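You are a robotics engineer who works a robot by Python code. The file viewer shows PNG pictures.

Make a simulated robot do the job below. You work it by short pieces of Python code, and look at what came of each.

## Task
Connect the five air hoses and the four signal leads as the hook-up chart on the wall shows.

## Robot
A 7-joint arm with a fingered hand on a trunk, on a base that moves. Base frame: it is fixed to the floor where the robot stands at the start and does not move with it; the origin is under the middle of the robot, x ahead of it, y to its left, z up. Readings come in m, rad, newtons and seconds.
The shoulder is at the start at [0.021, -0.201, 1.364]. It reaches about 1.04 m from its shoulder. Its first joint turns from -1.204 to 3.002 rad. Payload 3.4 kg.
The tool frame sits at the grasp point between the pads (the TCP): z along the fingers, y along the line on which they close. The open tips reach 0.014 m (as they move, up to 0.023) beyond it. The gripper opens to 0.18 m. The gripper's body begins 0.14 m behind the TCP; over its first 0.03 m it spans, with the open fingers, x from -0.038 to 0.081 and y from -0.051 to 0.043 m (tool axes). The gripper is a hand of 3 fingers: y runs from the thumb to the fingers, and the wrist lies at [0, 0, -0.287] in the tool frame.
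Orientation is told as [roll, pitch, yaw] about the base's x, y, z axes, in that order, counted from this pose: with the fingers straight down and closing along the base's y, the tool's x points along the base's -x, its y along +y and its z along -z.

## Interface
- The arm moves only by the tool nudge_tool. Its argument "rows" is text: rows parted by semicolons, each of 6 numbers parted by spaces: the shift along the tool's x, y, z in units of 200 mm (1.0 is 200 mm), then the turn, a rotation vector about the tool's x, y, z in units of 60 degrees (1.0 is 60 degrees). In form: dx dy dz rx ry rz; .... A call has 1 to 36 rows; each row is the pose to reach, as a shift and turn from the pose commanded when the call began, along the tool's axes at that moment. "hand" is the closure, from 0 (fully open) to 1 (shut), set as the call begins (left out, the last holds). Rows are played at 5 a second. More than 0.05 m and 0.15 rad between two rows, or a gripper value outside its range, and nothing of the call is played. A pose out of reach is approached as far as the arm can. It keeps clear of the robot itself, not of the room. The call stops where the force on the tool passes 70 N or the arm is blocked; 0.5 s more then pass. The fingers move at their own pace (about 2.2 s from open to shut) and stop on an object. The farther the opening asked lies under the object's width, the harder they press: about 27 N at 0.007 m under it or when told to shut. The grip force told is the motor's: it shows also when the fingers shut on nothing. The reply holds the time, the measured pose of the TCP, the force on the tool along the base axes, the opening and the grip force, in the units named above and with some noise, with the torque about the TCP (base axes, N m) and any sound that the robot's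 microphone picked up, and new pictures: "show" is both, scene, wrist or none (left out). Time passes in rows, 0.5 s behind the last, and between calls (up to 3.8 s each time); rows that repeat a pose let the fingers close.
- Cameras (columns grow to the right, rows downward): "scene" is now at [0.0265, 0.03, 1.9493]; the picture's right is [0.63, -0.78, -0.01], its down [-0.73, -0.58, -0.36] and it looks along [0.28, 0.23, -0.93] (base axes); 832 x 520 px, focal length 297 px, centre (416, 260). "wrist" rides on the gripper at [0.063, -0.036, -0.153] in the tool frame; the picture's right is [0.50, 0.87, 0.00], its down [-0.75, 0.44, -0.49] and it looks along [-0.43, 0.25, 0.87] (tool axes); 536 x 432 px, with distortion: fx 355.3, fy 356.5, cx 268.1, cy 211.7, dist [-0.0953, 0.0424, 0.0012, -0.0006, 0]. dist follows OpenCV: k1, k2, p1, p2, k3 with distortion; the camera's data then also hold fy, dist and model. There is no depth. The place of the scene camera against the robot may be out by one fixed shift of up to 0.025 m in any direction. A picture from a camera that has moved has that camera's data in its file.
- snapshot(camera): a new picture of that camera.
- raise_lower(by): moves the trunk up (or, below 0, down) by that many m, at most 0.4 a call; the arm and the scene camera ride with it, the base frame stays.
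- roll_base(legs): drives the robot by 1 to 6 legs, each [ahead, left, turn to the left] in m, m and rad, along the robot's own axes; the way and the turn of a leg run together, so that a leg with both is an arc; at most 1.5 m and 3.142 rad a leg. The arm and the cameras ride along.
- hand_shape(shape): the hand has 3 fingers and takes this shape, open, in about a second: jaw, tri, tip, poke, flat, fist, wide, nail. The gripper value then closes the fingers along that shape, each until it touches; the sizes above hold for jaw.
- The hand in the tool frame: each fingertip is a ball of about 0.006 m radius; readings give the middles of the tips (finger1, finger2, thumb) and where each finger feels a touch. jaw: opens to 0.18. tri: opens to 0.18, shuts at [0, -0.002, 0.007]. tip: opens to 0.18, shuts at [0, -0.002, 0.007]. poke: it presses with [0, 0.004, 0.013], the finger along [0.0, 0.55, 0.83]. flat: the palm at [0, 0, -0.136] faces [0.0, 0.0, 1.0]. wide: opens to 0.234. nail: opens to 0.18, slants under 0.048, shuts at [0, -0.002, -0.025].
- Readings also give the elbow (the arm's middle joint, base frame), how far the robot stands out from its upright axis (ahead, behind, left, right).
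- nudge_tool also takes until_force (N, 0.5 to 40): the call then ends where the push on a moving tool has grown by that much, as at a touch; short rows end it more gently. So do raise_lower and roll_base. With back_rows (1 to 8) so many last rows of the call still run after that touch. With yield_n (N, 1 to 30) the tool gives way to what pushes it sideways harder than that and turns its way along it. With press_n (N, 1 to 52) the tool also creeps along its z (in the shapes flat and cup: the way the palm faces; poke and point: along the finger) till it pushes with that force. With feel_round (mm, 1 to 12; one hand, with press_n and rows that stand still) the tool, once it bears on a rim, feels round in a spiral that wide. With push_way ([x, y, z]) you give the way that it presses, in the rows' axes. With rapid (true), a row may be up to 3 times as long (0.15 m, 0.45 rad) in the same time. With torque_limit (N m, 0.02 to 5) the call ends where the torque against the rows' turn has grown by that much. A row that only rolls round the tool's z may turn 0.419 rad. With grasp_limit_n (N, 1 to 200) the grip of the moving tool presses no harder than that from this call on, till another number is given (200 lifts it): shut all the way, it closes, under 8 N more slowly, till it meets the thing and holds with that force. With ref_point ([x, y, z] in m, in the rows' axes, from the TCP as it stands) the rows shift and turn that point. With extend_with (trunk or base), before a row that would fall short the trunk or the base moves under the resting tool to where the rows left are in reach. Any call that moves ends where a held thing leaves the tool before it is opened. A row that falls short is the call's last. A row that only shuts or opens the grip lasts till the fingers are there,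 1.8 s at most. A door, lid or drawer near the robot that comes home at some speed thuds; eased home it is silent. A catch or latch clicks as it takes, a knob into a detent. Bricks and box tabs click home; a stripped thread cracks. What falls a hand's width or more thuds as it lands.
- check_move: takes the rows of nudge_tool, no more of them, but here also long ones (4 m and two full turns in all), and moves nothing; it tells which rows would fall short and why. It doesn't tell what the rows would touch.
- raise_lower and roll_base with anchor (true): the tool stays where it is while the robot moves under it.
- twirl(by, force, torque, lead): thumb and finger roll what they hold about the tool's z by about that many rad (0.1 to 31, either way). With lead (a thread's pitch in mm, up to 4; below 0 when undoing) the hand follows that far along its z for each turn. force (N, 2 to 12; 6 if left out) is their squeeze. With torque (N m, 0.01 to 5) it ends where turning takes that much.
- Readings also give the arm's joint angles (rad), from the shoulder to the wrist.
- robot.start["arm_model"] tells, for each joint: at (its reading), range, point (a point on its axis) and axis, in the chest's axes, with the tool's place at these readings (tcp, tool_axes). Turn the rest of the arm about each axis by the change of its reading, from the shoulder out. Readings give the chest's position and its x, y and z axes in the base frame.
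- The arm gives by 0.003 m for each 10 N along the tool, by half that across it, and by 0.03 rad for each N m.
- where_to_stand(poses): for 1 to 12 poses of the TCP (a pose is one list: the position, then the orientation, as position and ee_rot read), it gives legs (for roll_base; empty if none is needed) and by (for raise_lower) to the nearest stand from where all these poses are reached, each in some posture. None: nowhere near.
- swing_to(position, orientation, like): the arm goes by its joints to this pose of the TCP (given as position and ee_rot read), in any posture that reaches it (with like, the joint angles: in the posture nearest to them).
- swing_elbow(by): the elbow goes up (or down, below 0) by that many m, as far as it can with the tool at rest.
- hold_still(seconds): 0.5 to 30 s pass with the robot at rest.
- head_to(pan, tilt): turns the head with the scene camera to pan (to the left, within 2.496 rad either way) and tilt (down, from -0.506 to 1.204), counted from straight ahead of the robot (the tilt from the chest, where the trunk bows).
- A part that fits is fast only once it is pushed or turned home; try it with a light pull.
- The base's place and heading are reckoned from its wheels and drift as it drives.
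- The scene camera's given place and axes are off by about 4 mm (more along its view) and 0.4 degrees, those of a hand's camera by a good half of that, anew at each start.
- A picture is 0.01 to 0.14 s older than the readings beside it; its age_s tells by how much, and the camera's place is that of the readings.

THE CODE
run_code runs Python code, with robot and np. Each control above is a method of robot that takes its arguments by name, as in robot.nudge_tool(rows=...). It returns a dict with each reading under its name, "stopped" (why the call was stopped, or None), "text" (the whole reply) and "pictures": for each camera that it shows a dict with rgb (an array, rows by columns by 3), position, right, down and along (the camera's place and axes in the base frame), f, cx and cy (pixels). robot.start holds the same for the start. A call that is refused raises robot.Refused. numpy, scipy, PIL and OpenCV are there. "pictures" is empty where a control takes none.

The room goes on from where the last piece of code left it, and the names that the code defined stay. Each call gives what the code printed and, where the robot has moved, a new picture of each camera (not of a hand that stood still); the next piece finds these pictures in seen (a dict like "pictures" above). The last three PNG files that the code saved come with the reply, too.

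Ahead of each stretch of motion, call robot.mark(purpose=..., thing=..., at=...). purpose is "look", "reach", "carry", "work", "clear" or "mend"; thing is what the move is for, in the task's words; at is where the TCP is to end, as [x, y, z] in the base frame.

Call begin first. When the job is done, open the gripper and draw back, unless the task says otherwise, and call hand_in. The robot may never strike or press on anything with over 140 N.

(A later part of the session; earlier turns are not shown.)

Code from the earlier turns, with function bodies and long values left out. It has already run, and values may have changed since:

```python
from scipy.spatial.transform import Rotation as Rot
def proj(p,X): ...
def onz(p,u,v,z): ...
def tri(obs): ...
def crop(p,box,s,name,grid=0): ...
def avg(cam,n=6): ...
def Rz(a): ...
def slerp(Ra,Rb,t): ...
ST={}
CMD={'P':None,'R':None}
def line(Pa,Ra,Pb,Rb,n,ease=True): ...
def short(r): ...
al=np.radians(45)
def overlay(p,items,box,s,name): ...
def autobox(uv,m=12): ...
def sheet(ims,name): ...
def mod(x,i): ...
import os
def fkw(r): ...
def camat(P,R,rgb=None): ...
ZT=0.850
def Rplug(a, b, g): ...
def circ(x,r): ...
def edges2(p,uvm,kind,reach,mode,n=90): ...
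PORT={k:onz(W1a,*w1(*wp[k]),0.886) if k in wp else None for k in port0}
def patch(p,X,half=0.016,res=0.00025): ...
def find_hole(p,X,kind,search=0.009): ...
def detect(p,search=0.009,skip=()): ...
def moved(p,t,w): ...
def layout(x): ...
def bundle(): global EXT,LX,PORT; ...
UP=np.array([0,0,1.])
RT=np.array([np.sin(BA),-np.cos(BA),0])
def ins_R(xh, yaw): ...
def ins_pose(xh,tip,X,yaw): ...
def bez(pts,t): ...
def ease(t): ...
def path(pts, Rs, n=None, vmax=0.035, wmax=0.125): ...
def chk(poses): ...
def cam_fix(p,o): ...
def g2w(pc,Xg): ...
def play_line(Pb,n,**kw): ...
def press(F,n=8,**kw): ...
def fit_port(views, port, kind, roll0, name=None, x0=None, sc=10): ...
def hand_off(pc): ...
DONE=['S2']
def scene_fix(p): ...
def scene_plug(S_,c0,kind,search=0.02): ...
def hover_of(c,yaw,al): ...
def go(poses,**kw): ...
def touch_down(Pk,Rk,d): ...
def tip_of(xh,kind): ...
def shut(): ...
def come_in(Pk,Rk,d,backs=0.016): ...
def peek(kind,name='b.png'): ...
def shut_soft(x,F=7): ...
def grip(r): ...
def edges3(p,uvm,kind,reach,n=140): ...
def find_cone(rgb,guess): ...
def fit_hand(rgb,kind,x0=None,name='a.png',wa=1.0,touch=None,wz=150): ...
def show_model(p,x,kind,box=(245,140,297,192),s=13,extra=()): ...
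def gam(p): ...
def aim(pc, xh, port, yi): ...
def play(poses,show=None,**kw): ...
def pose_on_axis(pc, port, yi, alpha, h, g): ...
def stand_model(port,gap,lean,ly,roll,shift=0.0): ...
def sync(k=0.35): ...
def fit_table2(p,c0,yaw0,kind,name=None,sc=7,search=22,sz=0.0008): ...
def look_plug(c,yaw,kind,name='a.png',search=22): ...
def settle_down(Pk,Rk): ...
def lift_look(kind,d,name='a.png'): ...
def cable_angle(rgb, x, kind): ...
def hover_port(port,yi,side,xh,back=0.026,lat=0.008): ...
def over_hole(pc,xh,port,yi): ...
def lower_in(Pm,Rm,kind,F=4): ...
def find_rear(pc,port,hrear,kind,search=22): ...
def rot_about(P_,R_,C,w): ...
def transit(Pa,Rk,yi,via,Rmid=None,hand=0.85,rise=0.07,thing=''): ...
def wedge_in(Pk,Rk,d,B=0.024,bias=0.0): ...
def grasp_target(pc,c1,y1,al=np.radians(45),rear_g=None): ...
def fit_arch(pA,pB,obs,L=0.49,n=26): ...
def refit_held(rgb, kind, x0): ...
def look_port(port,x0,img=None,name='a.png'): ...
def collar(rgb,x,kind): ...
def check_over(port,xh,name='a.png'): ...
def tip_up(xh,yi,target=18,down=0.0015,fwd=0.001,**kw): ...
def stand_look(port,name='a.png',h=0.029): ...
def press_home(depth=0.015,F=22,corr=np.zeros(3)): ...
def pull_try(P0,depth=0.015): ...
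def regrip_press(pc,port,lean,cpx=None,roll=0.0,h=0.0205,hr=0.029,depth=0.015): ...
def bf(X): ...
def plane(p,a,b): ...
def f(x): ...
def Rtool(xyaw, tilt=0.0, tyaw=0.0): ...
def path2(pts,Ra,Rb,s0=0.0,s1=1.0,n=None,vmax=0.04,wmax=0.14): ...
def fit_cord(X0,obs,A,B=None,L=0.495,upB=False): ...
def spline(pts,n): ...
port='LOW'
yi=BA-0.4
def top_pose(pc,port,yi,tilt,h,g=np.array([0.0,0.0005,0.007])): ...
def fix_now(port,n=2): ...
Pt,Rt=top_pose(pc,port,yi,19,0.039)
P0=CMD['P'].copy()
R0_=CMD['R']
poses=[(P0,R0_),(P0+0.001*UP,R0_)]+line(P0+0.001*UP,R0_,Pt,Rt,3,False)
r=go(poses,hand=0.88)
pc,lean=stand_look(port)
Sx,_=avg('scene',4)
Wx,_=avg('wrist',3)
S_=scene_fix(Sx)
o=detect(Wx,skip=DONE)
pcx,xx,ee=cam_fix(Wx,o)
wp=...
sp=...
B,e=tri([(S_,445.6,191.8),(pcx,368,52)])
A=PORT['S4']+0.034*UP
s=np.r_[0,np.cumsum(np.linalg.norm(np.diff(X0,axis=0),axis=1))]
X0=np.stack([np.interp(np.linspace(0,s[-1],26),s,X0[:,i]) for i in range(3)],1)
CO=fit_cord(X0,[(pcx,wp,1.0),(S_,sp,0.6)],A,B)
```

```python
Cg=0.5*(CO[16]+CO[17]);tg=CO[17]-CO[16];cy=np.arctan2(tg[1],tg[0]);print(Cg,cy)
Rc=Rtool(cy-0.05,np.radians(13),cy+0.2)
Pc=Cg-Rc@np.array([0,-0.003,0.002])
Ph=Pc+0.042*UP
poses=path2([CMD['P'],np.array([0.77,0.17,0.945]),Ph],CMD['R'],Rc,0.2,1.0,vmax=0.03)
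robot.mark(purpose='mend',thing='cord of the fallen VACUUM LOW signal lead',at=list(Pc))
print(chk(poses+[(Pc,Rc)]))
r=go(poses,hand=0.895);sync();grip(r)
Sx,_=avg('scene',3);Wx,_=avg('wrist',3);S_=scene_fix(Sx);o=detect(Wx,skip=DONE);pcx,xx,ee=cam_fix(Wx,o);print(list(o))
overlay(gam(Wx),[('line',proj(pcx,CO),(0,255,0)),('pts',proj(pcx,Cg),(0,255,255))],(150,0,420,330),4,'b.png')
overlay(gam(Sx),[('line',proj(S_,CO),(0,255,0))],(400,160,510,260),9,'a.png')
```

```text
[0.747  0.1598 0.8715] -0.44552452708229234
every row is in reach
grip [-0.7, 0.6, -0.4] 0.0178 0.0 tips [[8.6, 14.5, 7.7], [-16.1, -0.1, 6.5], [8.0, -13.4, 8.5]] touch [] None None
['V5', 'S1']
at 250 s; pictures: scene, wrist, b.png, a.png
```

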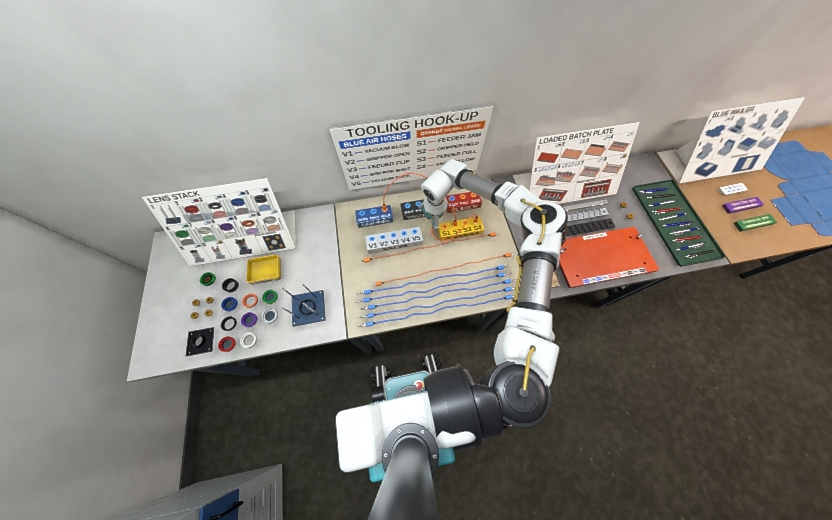

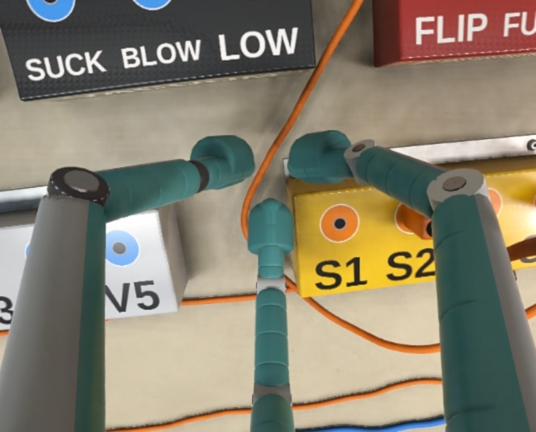

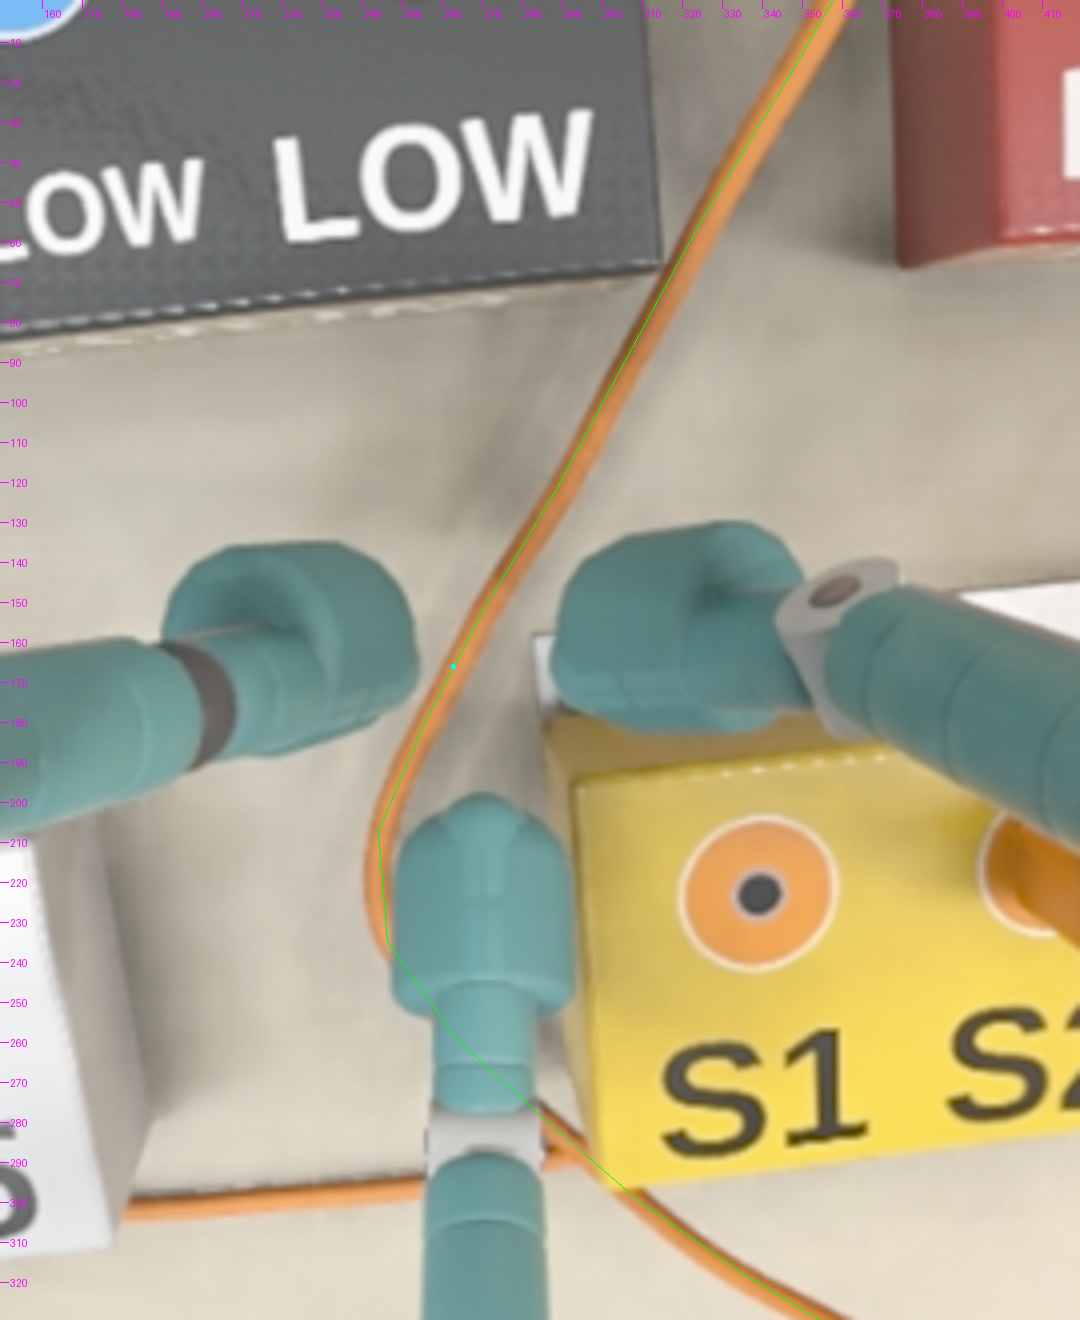

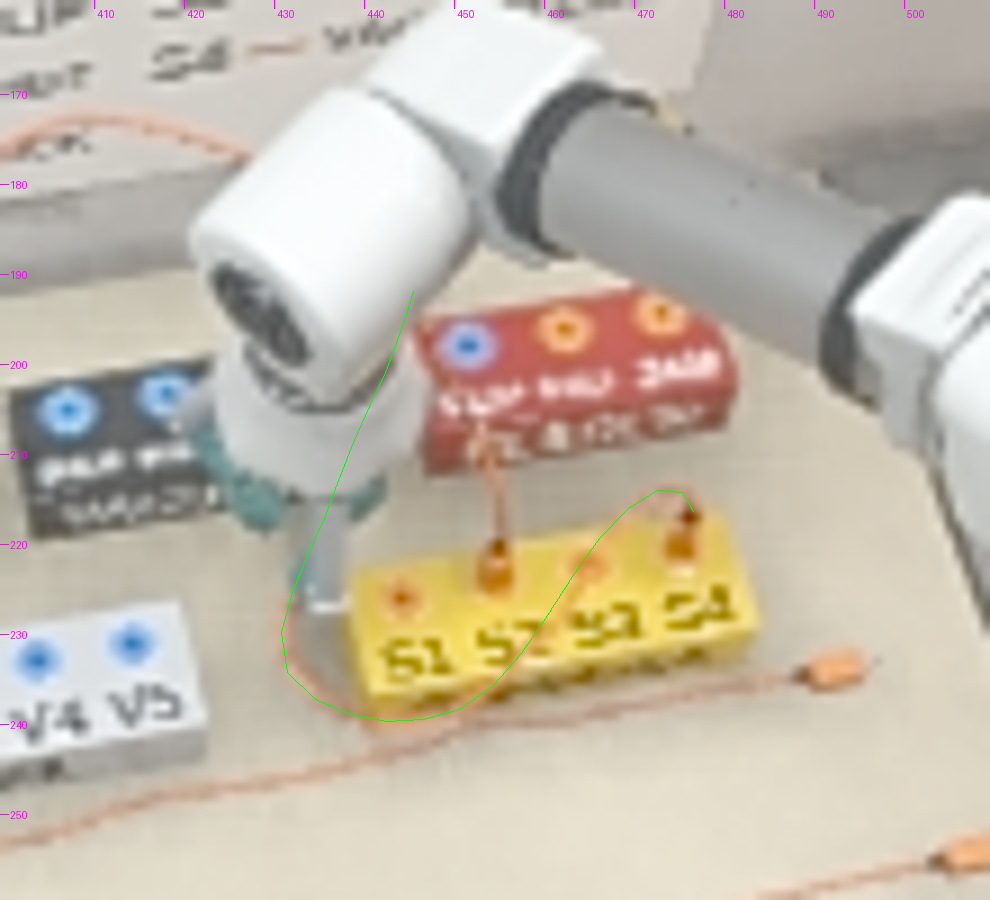

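```python
Pv,Gv=hand_off(pcx);Rc2=Rz(-0.08)@Rc
Pc2=Pc+(CMD['P']-Pv)+0.002*(-RT)
print(Pc2-CMD['P'])
poses=line(CMD['P'],CMD['R'],Pc2+0.018*UP,Rc2,2,False)+line(Pc2+0.018*UP,Rc2,Pc2,Rc2,4,False)
r=go(poses,until_force=3);grip(r);print(ST['P']-Pc2)
if not r['stopped']:
    r=play([(Pc2,Rc2)]*3,hand=1.0,grasp_limit_n=10);grip(r)
Wx,_=avg('wrist',2);crop(gam(Wx),(170,80,370,300),5,'b.png',10)
```

```text
[-0.0001 -0.0001 -0.0417]
grip [-0.4, -0.2, 0.1] 0.0178 0.0 tips [[8.6, 14.5, 7.7], [-16.1, -0.1, 6.5], [8.0, -13.4, 8.5]] touch [] None None
[ 0.0015 -0.0013  0.0006]
grip [-1.0, 0.9, -0.8] 0.0004 10.0 tips [[3.2, 8.1, 8.3], [-8.8, 1.0, 8.2], [2.1, -5.2, 8.5]] touch [] None None
at 254 s; pictures: scene, wrist, b.png
```

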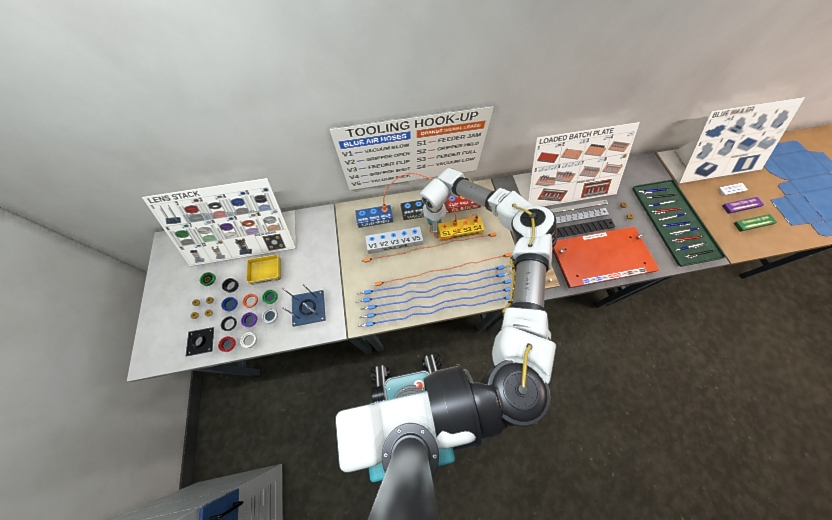

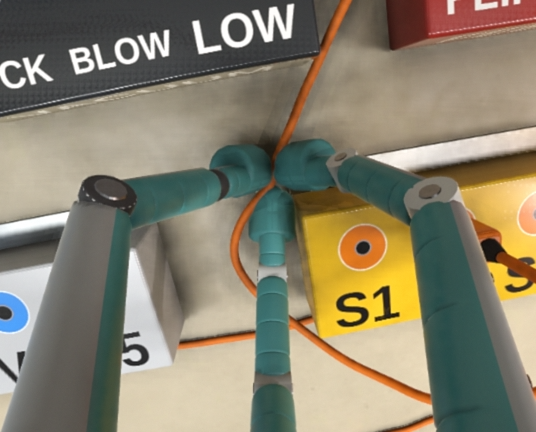

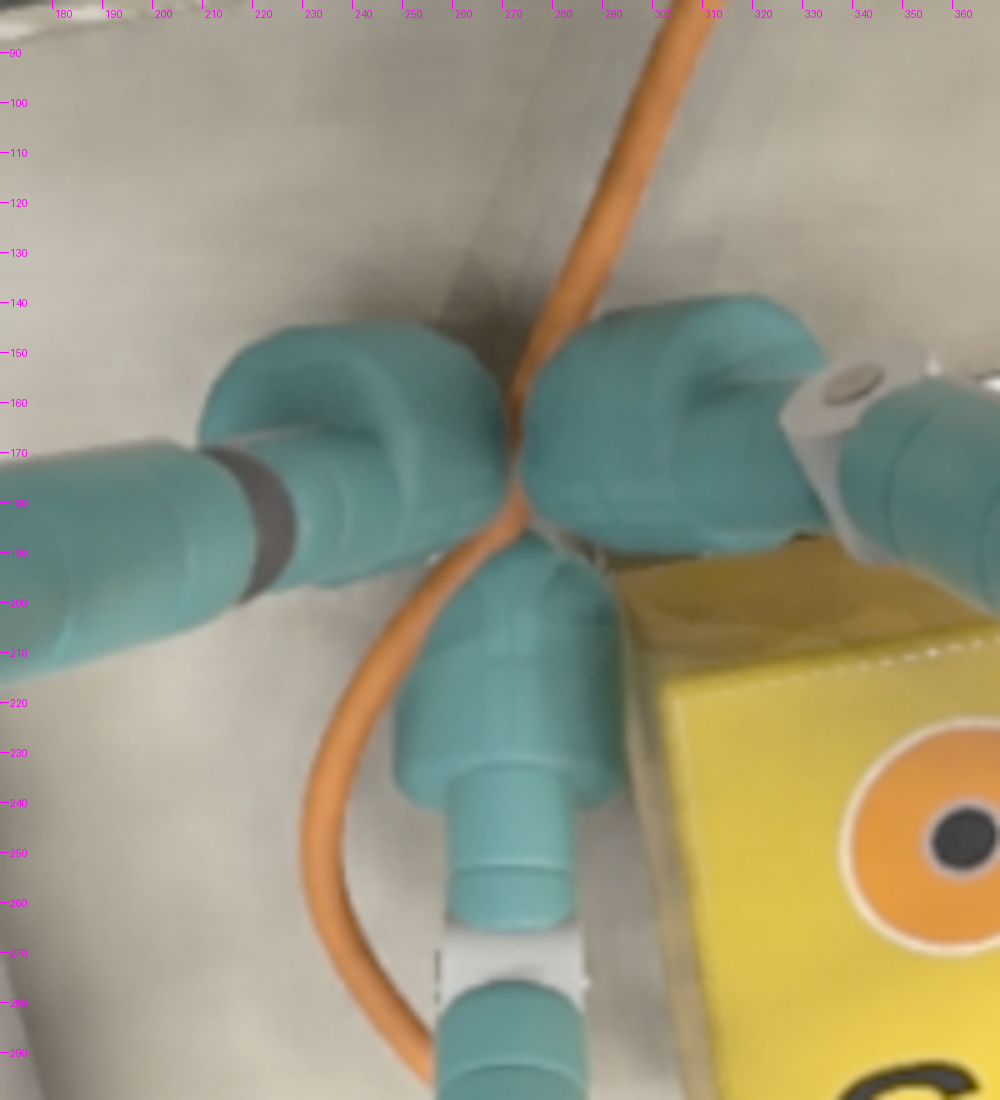

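```python
P0=CMD['P'].copy();R0_=CMD['R']
Pe=np.array([0.59,0.205,1.05])
for xy in (1.65,1.5,1.35,1.2):
    Rb=Rtool(xy,np.radians(22),1.3)
    poses=path2([P0,P0+[-0.005,0.005,0.07],np.array([0.66,0.17,1.03]),np.array([0.60,0.15,1.06]),Pe],R0_,Rb,0.25,1.0,vmax=0.03,wmax=0.135)
    t=chk(poses);print(xy,len(poses),t)
    if t.startswith('every'): break
robot.mark(purpose='mend',thing='lay the fallen VACUUM LOW plug on the open part of the table',at=list(Pe))
r=go(poses);sync();grip(r);print(short(r))
Sx,_=avg('scene',1);Wx,_=avg('wrist',1);S_=scene_fix(Sx)
crop(gam(Sx),(340,170,500,300),8,'a.png',10)
```

```text
1.65 29 every row is in reach
grip [0.7, -0.7, -1.4] 0.0004 10.0 tips [[2.5, 7.7, 8.2], [-9.4, 0.6, 8.1], [2.1, -4.3, 8.0]] touch [] None None
time: 260.5
position: [0.5904, 0.2037, 1.0516]
ee_rot: [0.139, 0.362, -1.464]
force: [0.7, -0.7, -1.4]
torque: [0.01, 0.01, 0.0]
width: 0.0004
gripper_force: 10.0
fingertips: [[0.006, 0.0054, 0.0082], [-0.0078, 0.0052, 0.0081], [-0.0003, -0.0048, 0.008]]
joint angles: [1.712, 1.035, -1.874, 1.752, -1.34, 1.04, -2.464]
joints allow a turn about the tool's z of: [5.585, -0.524]
at 262 s; pictures: scene, wrist, a.png
```

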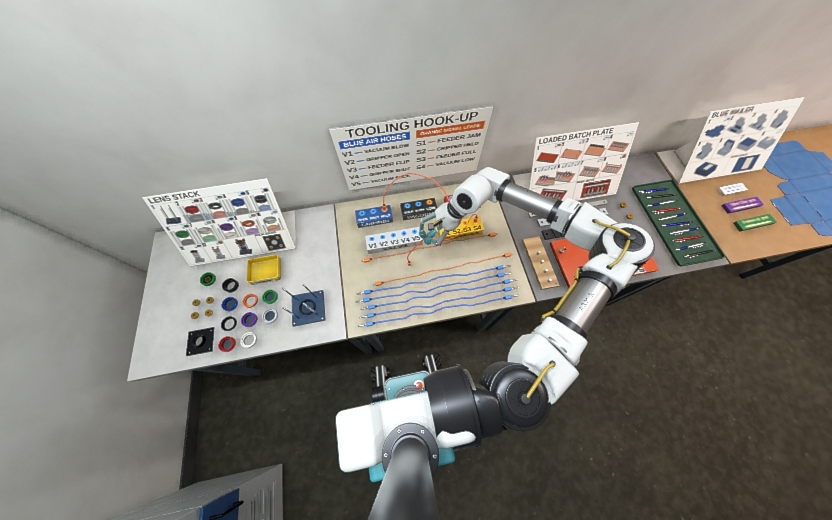

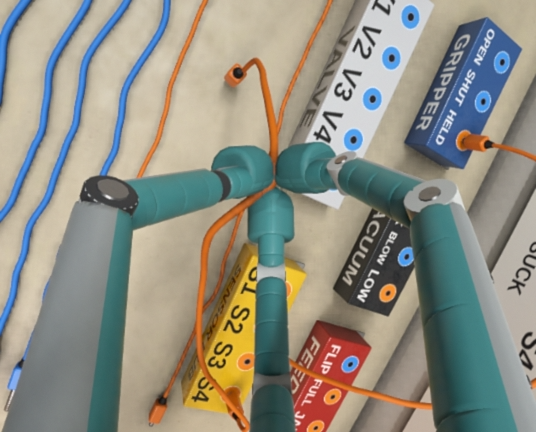

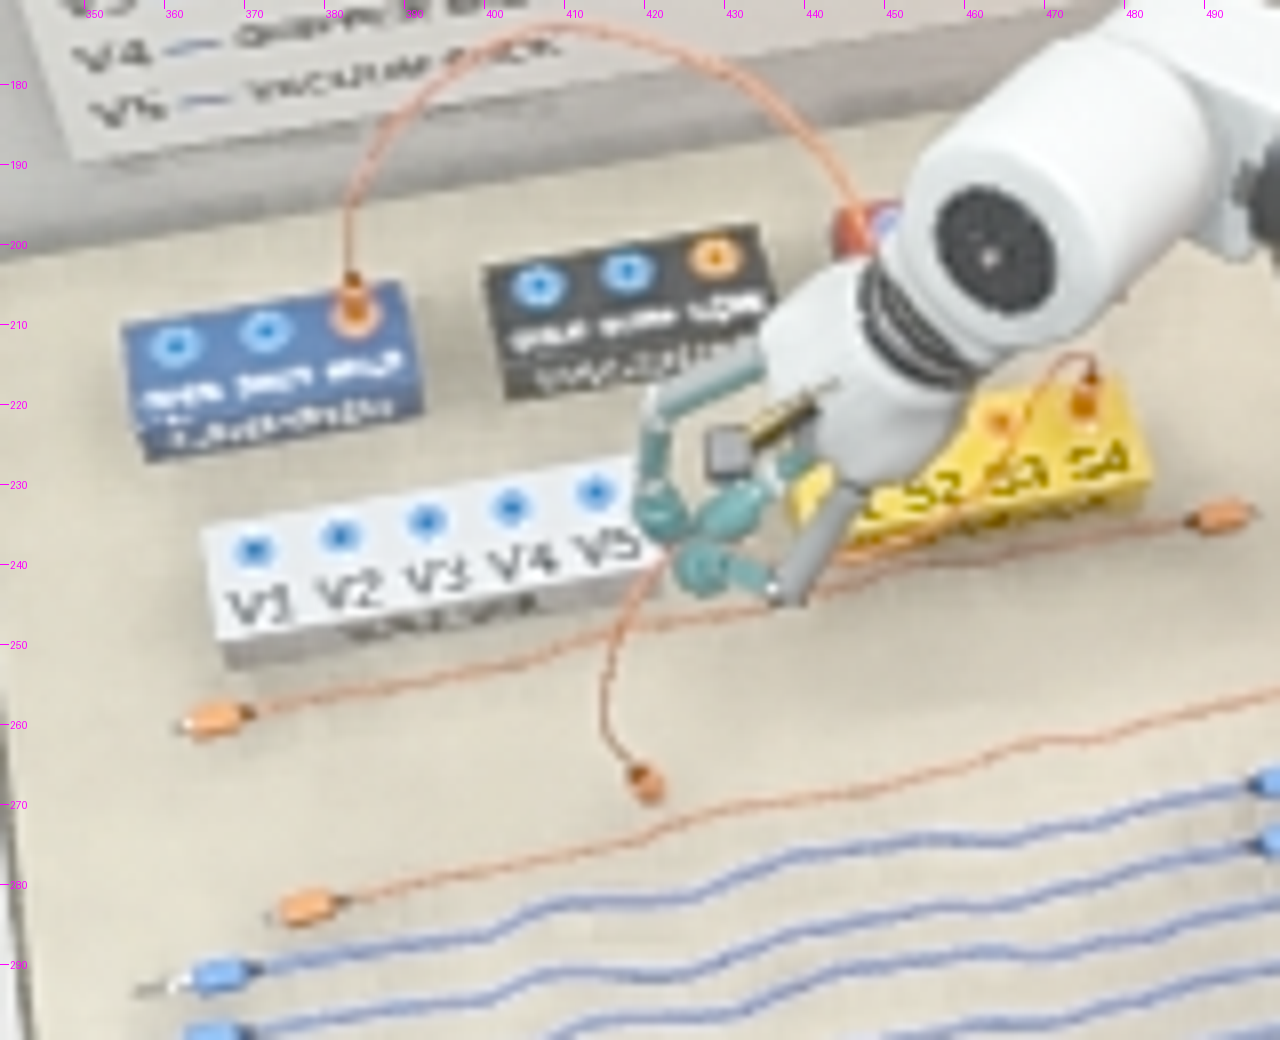

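```python
ims=[]
for i in range(3):
    Sx,_=avg('scene',1);ims.append(crop(gam(Sx),(395,225,445,280),9,'t.png',5))
sheet(ims,'a.png');ims=[]
for i in range(3):
    Wx,_=avg('wrist',1);ims.append(crop(gam(Wx),(210,20,320,130),4,'t.png',10))
sheet(ims,'b.png');os.remove('t.png')
o=detect(Wx,skip=DONE);pcx,xx,ee=cam_fix(Wx,o)
```

```text
at 268 s; pictures: a.png, b.png
```

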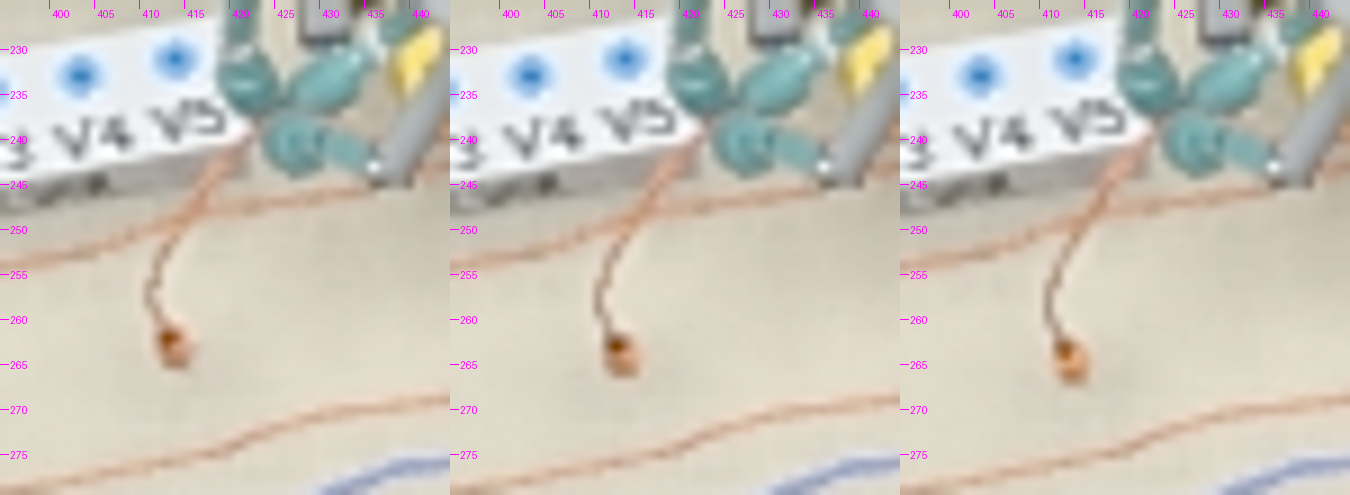

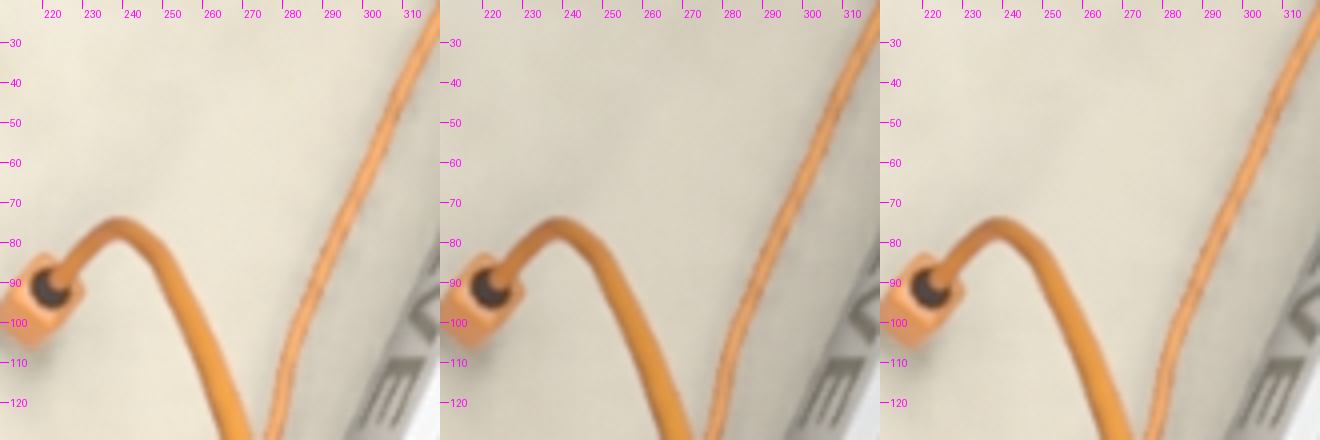

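```python
X,e=tri([(S_,412.7,263.0),(pcx,222,91)]);print(X,e,X-ST['P'])
R_=CMD['R'];ztip=X[2]-0.034;zt=CMD['P'][2]-(ztip-ZT);print('touch at hand z',zt)
dx=0.575-X[0]
pts=[CMD['P'],[0.59+dx,0.235,zt+0.008],[0.59+dx,0.232,zt-0.012],[0.593+dx,0.185,zt-0.035],[0.598+dx,0.138,0.965],[0.60+dx,0.128,0.925],[0.598+dx,0.16,0.893],[0.596+dx,0.195,0.882]]
Rb=Rtool(1.62,np.radians(12),1.2)
ps=spline(pts,24);poses=[(p,slerp(R_,Rb,i/23)) for i,p in enumerate(ps)]
print([round(float(np.linalg.norm(p[0]-PORT['S4']-0.034*UP)),3) for p in poses]);print(chk(poses))
if abs(dx)<0.025 and 1.0<zt<1.06:
    robot.mark(purpose='mend',thing='lay the fallen VACUUM LOW plug on the open part of the table',at=list(poses[-1][0]))
    r=go(poses);grip(r);sync()
    Sx,_=avg('scene',2);S_=scene_fix(Sx);crop(gam(Sx),(340,200,500,300),8,'a.png',10)
```

```text
[0.5683 0.256  0.8757] [0.0013359224424567505, 0.001335922442456773] [-0.0221  0.0523 -0.1759]
touch at hand z 1.0588260503892477
[0.297, 0.305, 0.313, 0.318, 0.315, 0.305, 0.292, 0.278, 0.264, 0.249, 0.236, 0.223, 0.212, 0.202, 0.194, 0.191, 0.194, 0.202, 0.213, 0.223, 0.232, 0.24, 0.246, 0.251]
every row is in reach
grip [-0.1, 0.0, -0.8] 0.0004 10.5 tips [[2.5, 7.7, 8.2], [-9.4, 0.6, 8.1], [2.1, -4.3, 8.0]] touch [] None None
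at 274 s; pictures: scene, wrist, a.png
```

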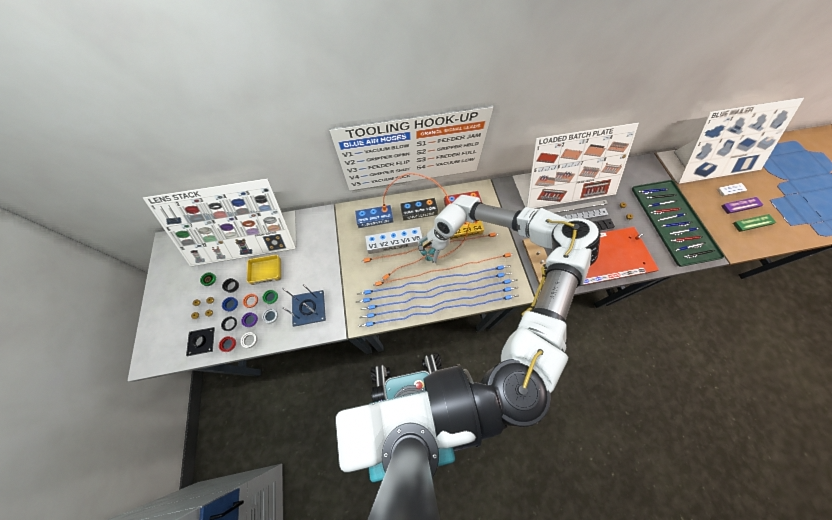

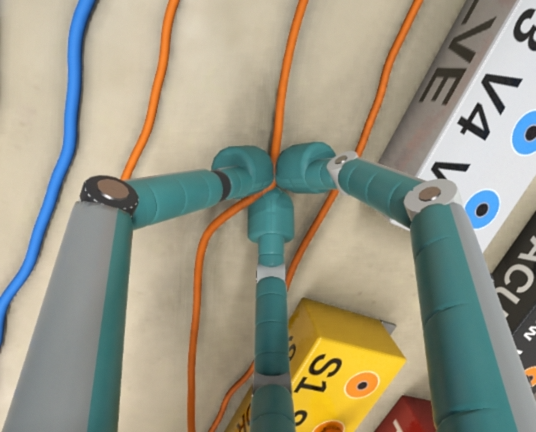

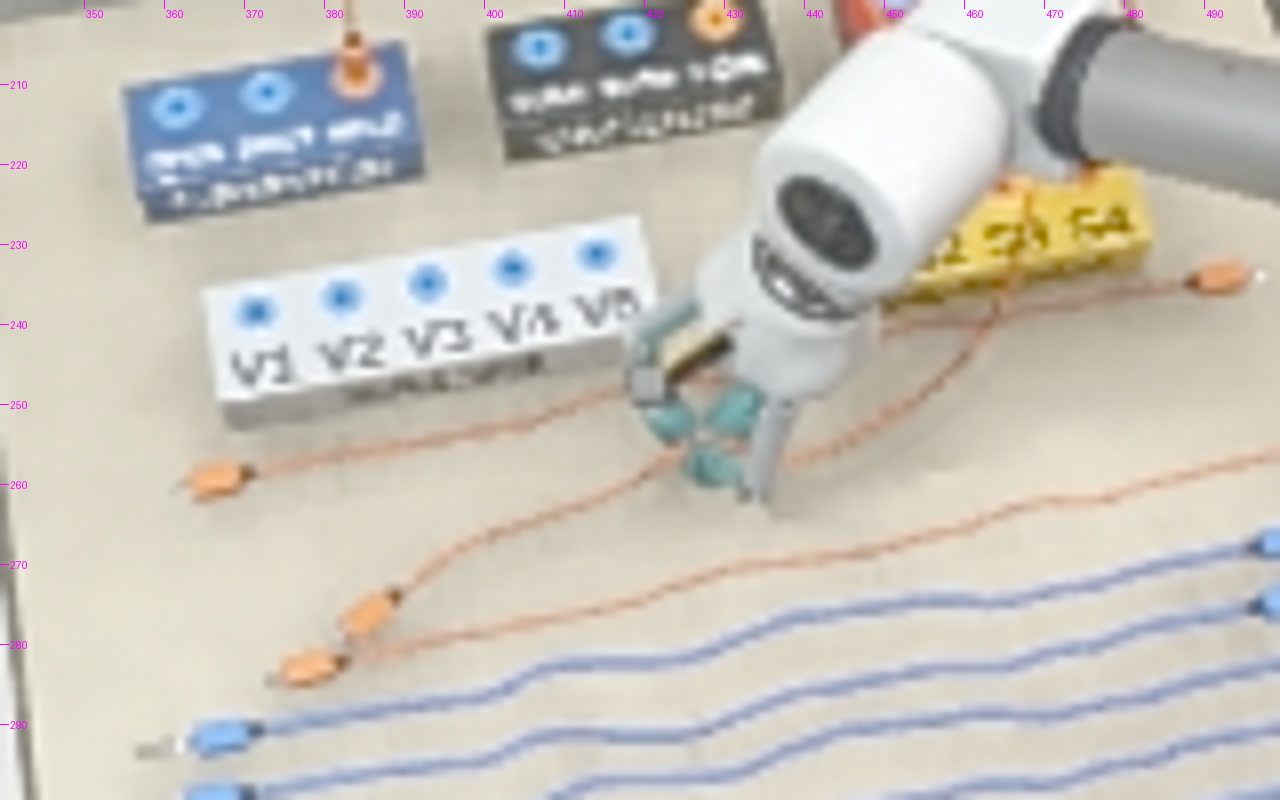

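```python
R_=CMD['R'];Pe=np.array([0.612,0.152,0.876]);Rb=Rz(-0.42)@R_
robot.mark(purpose='mend',thing='lay the fallen VACUUM LOW plug on the open part of the table',at=list(Pe))
poses=path2([CMD['P'],np.array([0.612,0.185,0.882]),Pe],R_,Rb,0,0.6,n=7)
r=go(poses);grip(r);sync()
Sx,_=avg('scene',2);S_=scene_fix(Sx)
c,yy,sz=scene_plug(S_,np.array([0.565,0.33]),'o',0.03);print(c,yy,sz,bf(c))
crop(gam(Sx),(340,200,500,300),8,'a.png',10)
```

```text
grip [0.2, -0.2, -0.5] 0.0004 9.7 tips [[3.1, 7.3, 8.2], [-9.4, 0.6, 8.1], [2.1, -4.3, 8.0]] touch [] None None
[0.5475 0.3252 0.857 ] 0.6686828958354217 [0.0113 0.0188] [-0.2752  0.1915  0.857 ]
at 276 s; pictures: scene, wrist, a.png
```

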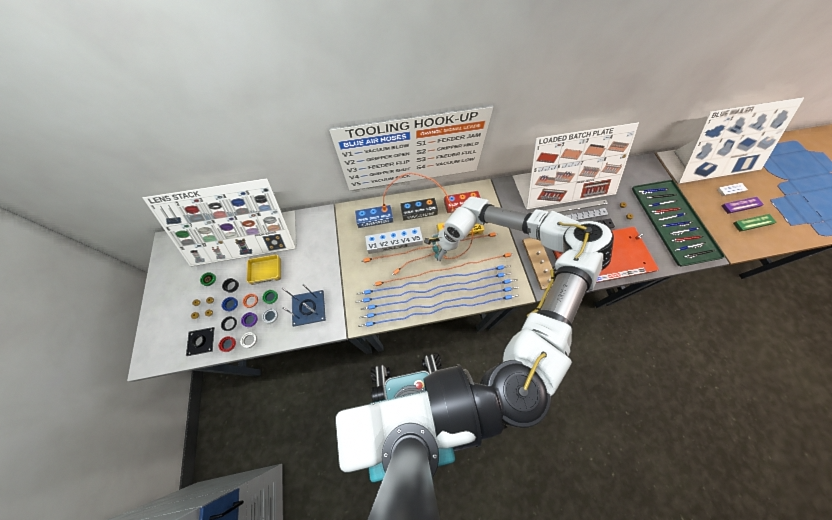

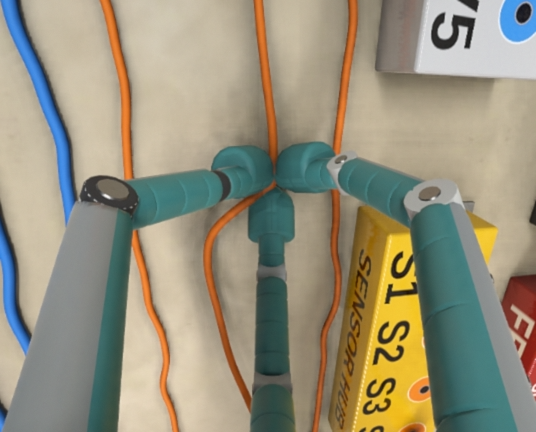

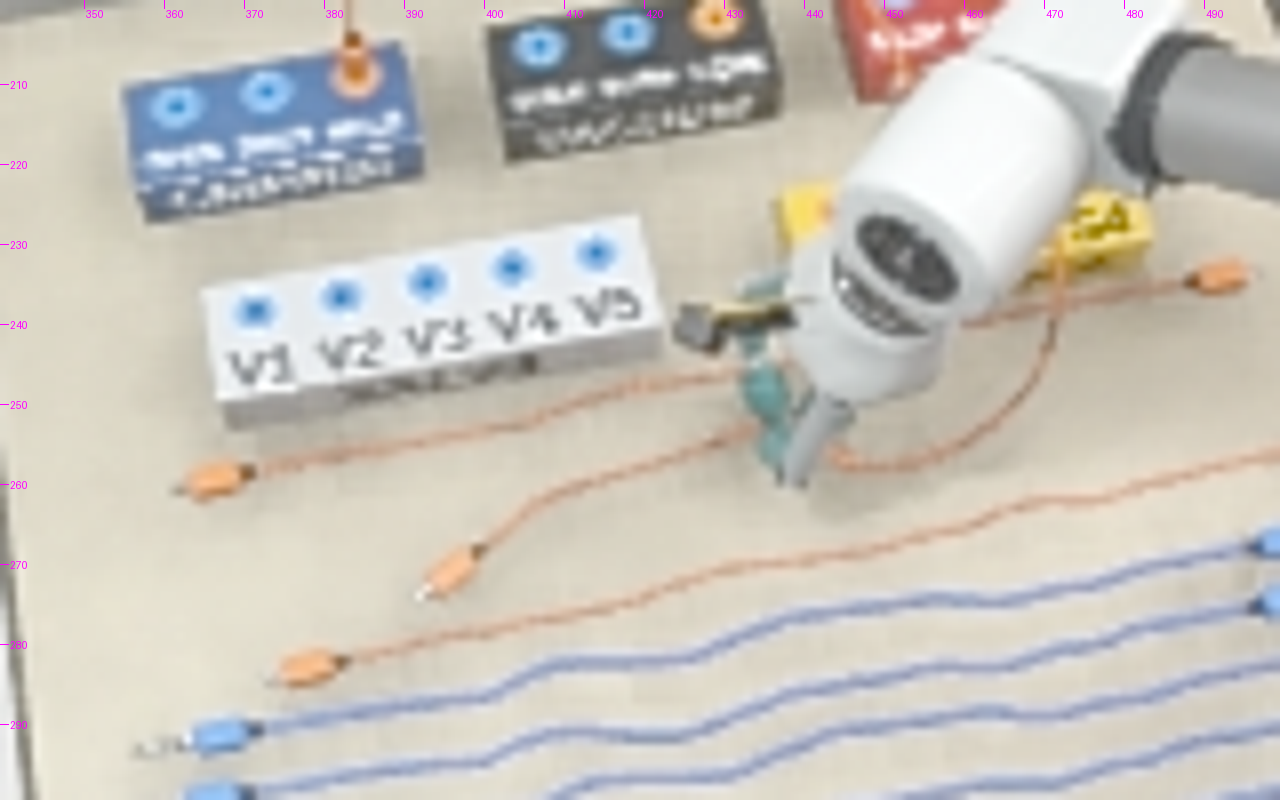

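```python
P0=CMD['P'].copy();R_=CMD['R']
robot.mark(purpose='reach',thing='free plug of the S4 signal lead',at=[0.55,0.32,0.87])
Pe=P0+[-0.01,0.03,0.075];Rb=Rtool(0.55,np.radians(15),1.5)
poses=[(P0,R_),(P0+0.002*UP,R_)]+path2([P0+0.002*UP,P0+[0,0,0.05],Pe],R_,Rb,0.25,1.0,wmax=0.145)
r=go(poses,hand=0.85);sync();grip(r)
Sx,_=avg('scene',3);S_=scene_fix(Sx)
c,yy,sz=scene_plug(S_,c,'o',0.04);print(c,yy+np.pi/2,sz,bf(c))
crop(gam(Sx),(340,200,500,300),8,'a.png',10)
```

```text
grip [0.5, -0.4, 0.2] 0.0286 0.1 tips [[9.9, 17.0, 7.3], [-19.3, 0.1, 7.3], [10.0, -17.2, 6.8]] touch [] None None
[0.5499 0.3268 0.857 ] 2.329418909174811 [0.0108 0.0198] [-0.2727  0.1928  0.857 ]
at 279 s; pictures: scene, wrist, a.png
```

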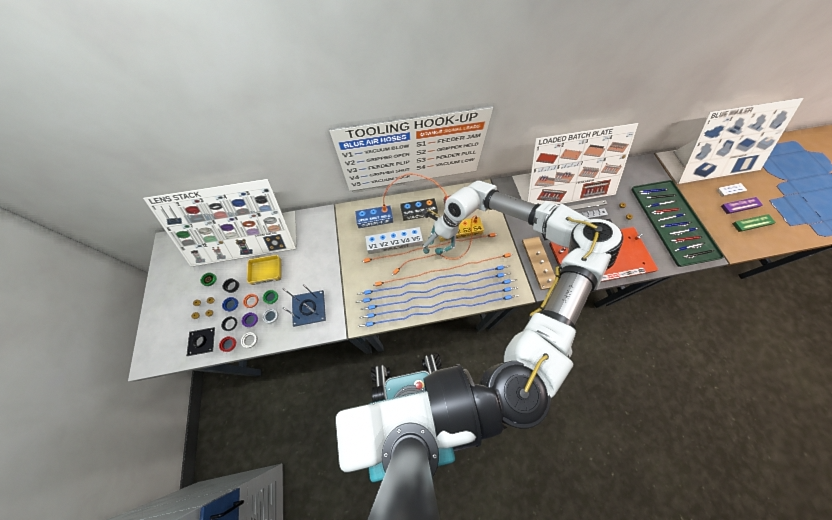

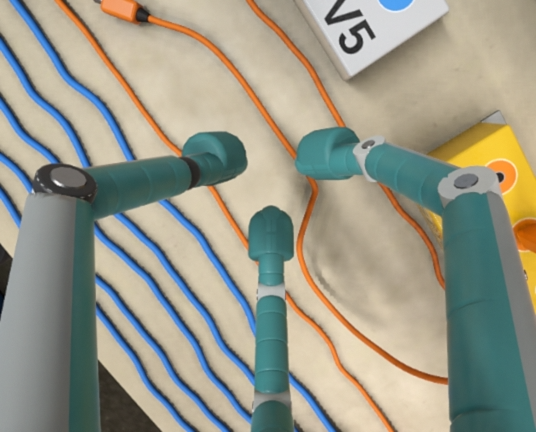

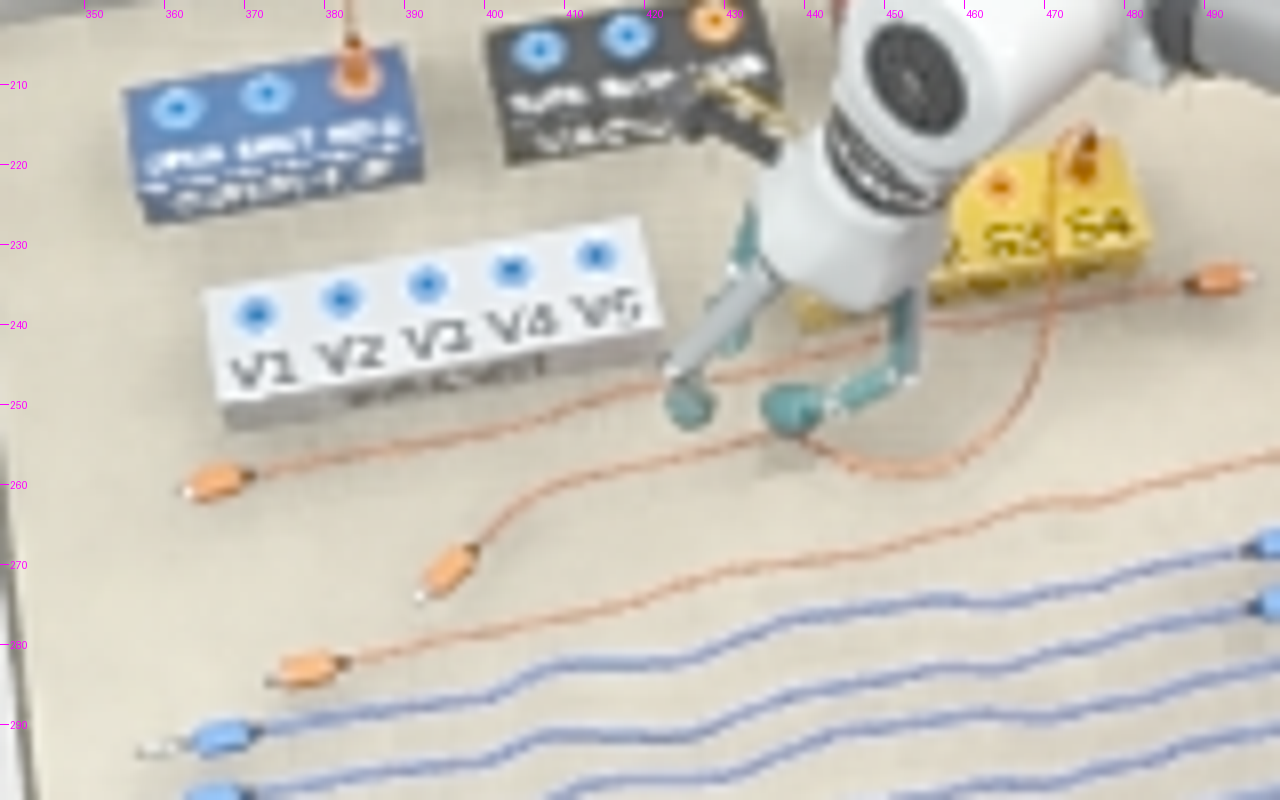

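```python
yaw=2.3;Pa,Rk,Pk=hover_of(c,yaw,al)
P0=CMD['P'].copy()
poses=path2([P0,P0+[-0.01,0.03,0.02],Pa+[0.015,-0.025,0.04],Pa],CMD['R'],Rk,0.0,0.95,wmax=0.145)
print(len(poses),chk(poses+[(Pk,Rk)]))
r=go(poses);sync();print(short(r))
pc,c1,y1=look_plug(c,yaw,'o',search=25)
```

```text
20 every row is in reach
time: 283.4
position: [0.5631, 0.3115, 0.9048]
ee_rot: [0.463, -0.655, 1.616]
force: [-0.5, -0.2, 0.3]
torque: [0.02, -0.03, 0.03]
width: 0.0286
gripper_force: 0.2
fingertips: [[0.0171, 0.0098, 0.0073], [-0.0167, 0.0097, 0.0073], [0.0, -0.0199, 0.0068]]
joint angles: [1.318, 0.564, -1.976, 1.019, -0.653, 1.257, 0.021]
joints allow a turn about the tool's z of: [3.142, -3.142]
plug [0.5458 0.3292 0.8556] 2.297 res 0.09 64 ports []
at 283 s; pictures: scene, wrist, a.png
```

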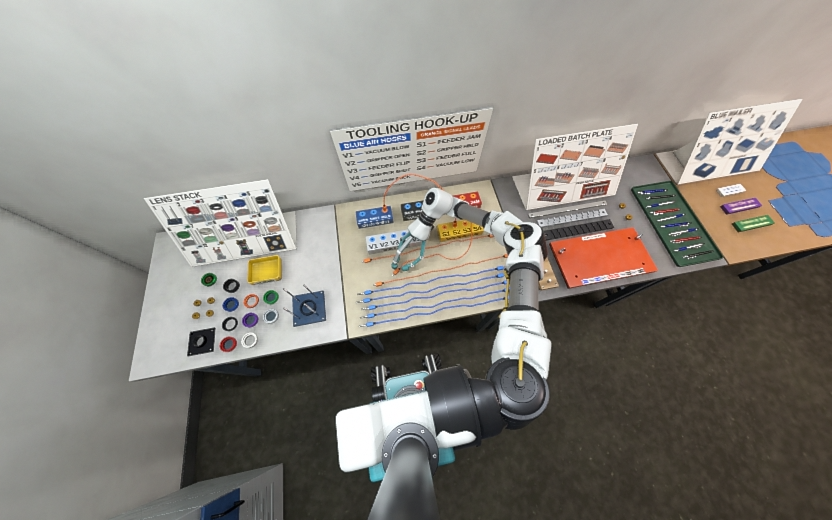

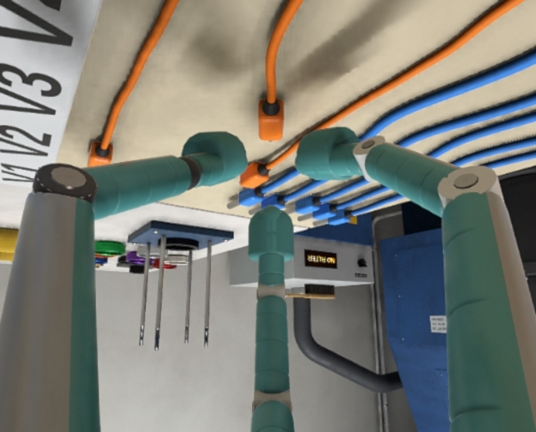

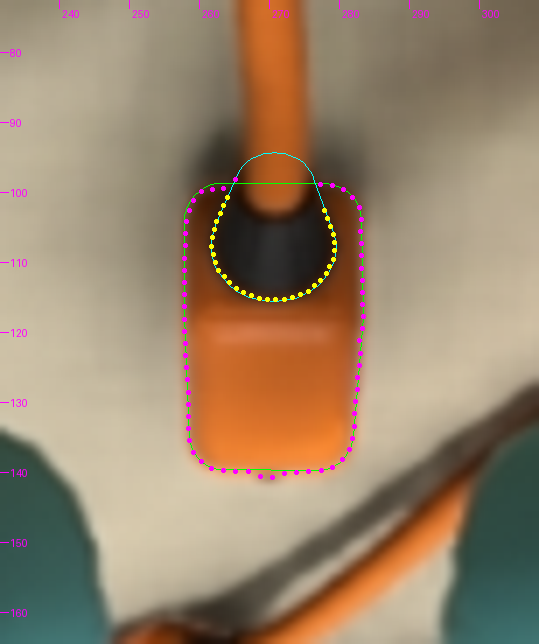

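```python
Pk,Rk,d=grasp_target(pc,c1,y1)
r,ok=wedge_in(Pk,Rk,d,B=0.012)
x=peek('o')
```

```text
stop stopped in row 11: of 11 off [ 0.0009 -0.0003 -0.0001] [None, None, [0.0044, -0.0201, 0.0133]] True
before shut: rear [0.015  0.0015 0.0025] [45.3 -0.2  0.2] 0.13 126 33
at 287 s; pictures: scene, wrist, b.png
```

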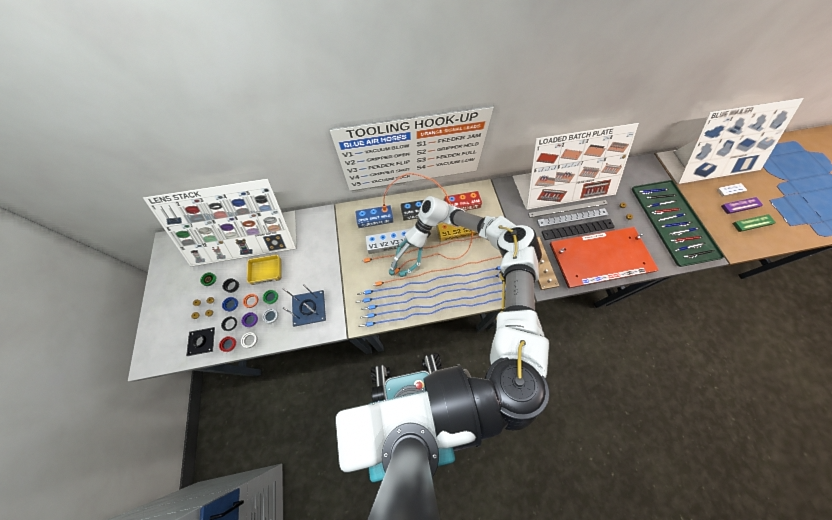

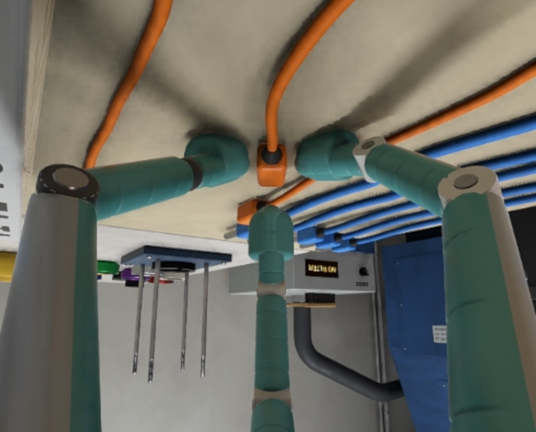

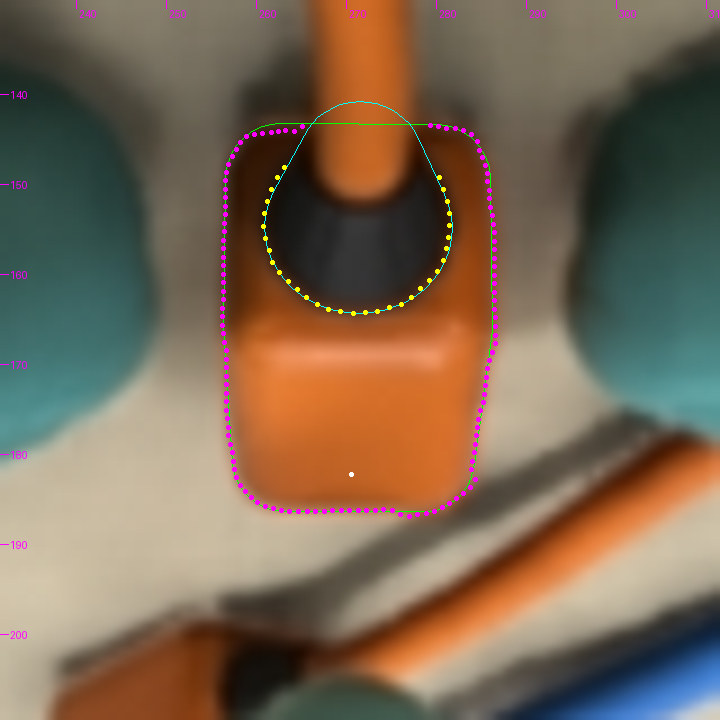

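```python
P0=CMD['P'].copy();R_=CMD['R']
r=play([(P0-h*UP,R_) for h in (0.001,0.002,0.0025,0.0025,0.0025)],hand=0.95,grasp_limit_n=16);grip(r)
x2=peek('o')
```

```text
grip [-1.1, 1.1, 5.7] 0.0135 16.1 tips [[4.3, 12.2, 7.0], [-5.6, 0.6, 3.9], [4.7, -8.6, 6.6]] touch [[5.2, 9.7, 5.9], [-4.7, 0.2, 11.7], [5.2, -5.2, 5.3]] None None
before shut: rear [ 0.0125  0.0035 -0.0012] [36.8 -0.   2.3] 0.42 26 33
at 288 s; pictures: scene, wrist, b.png
```

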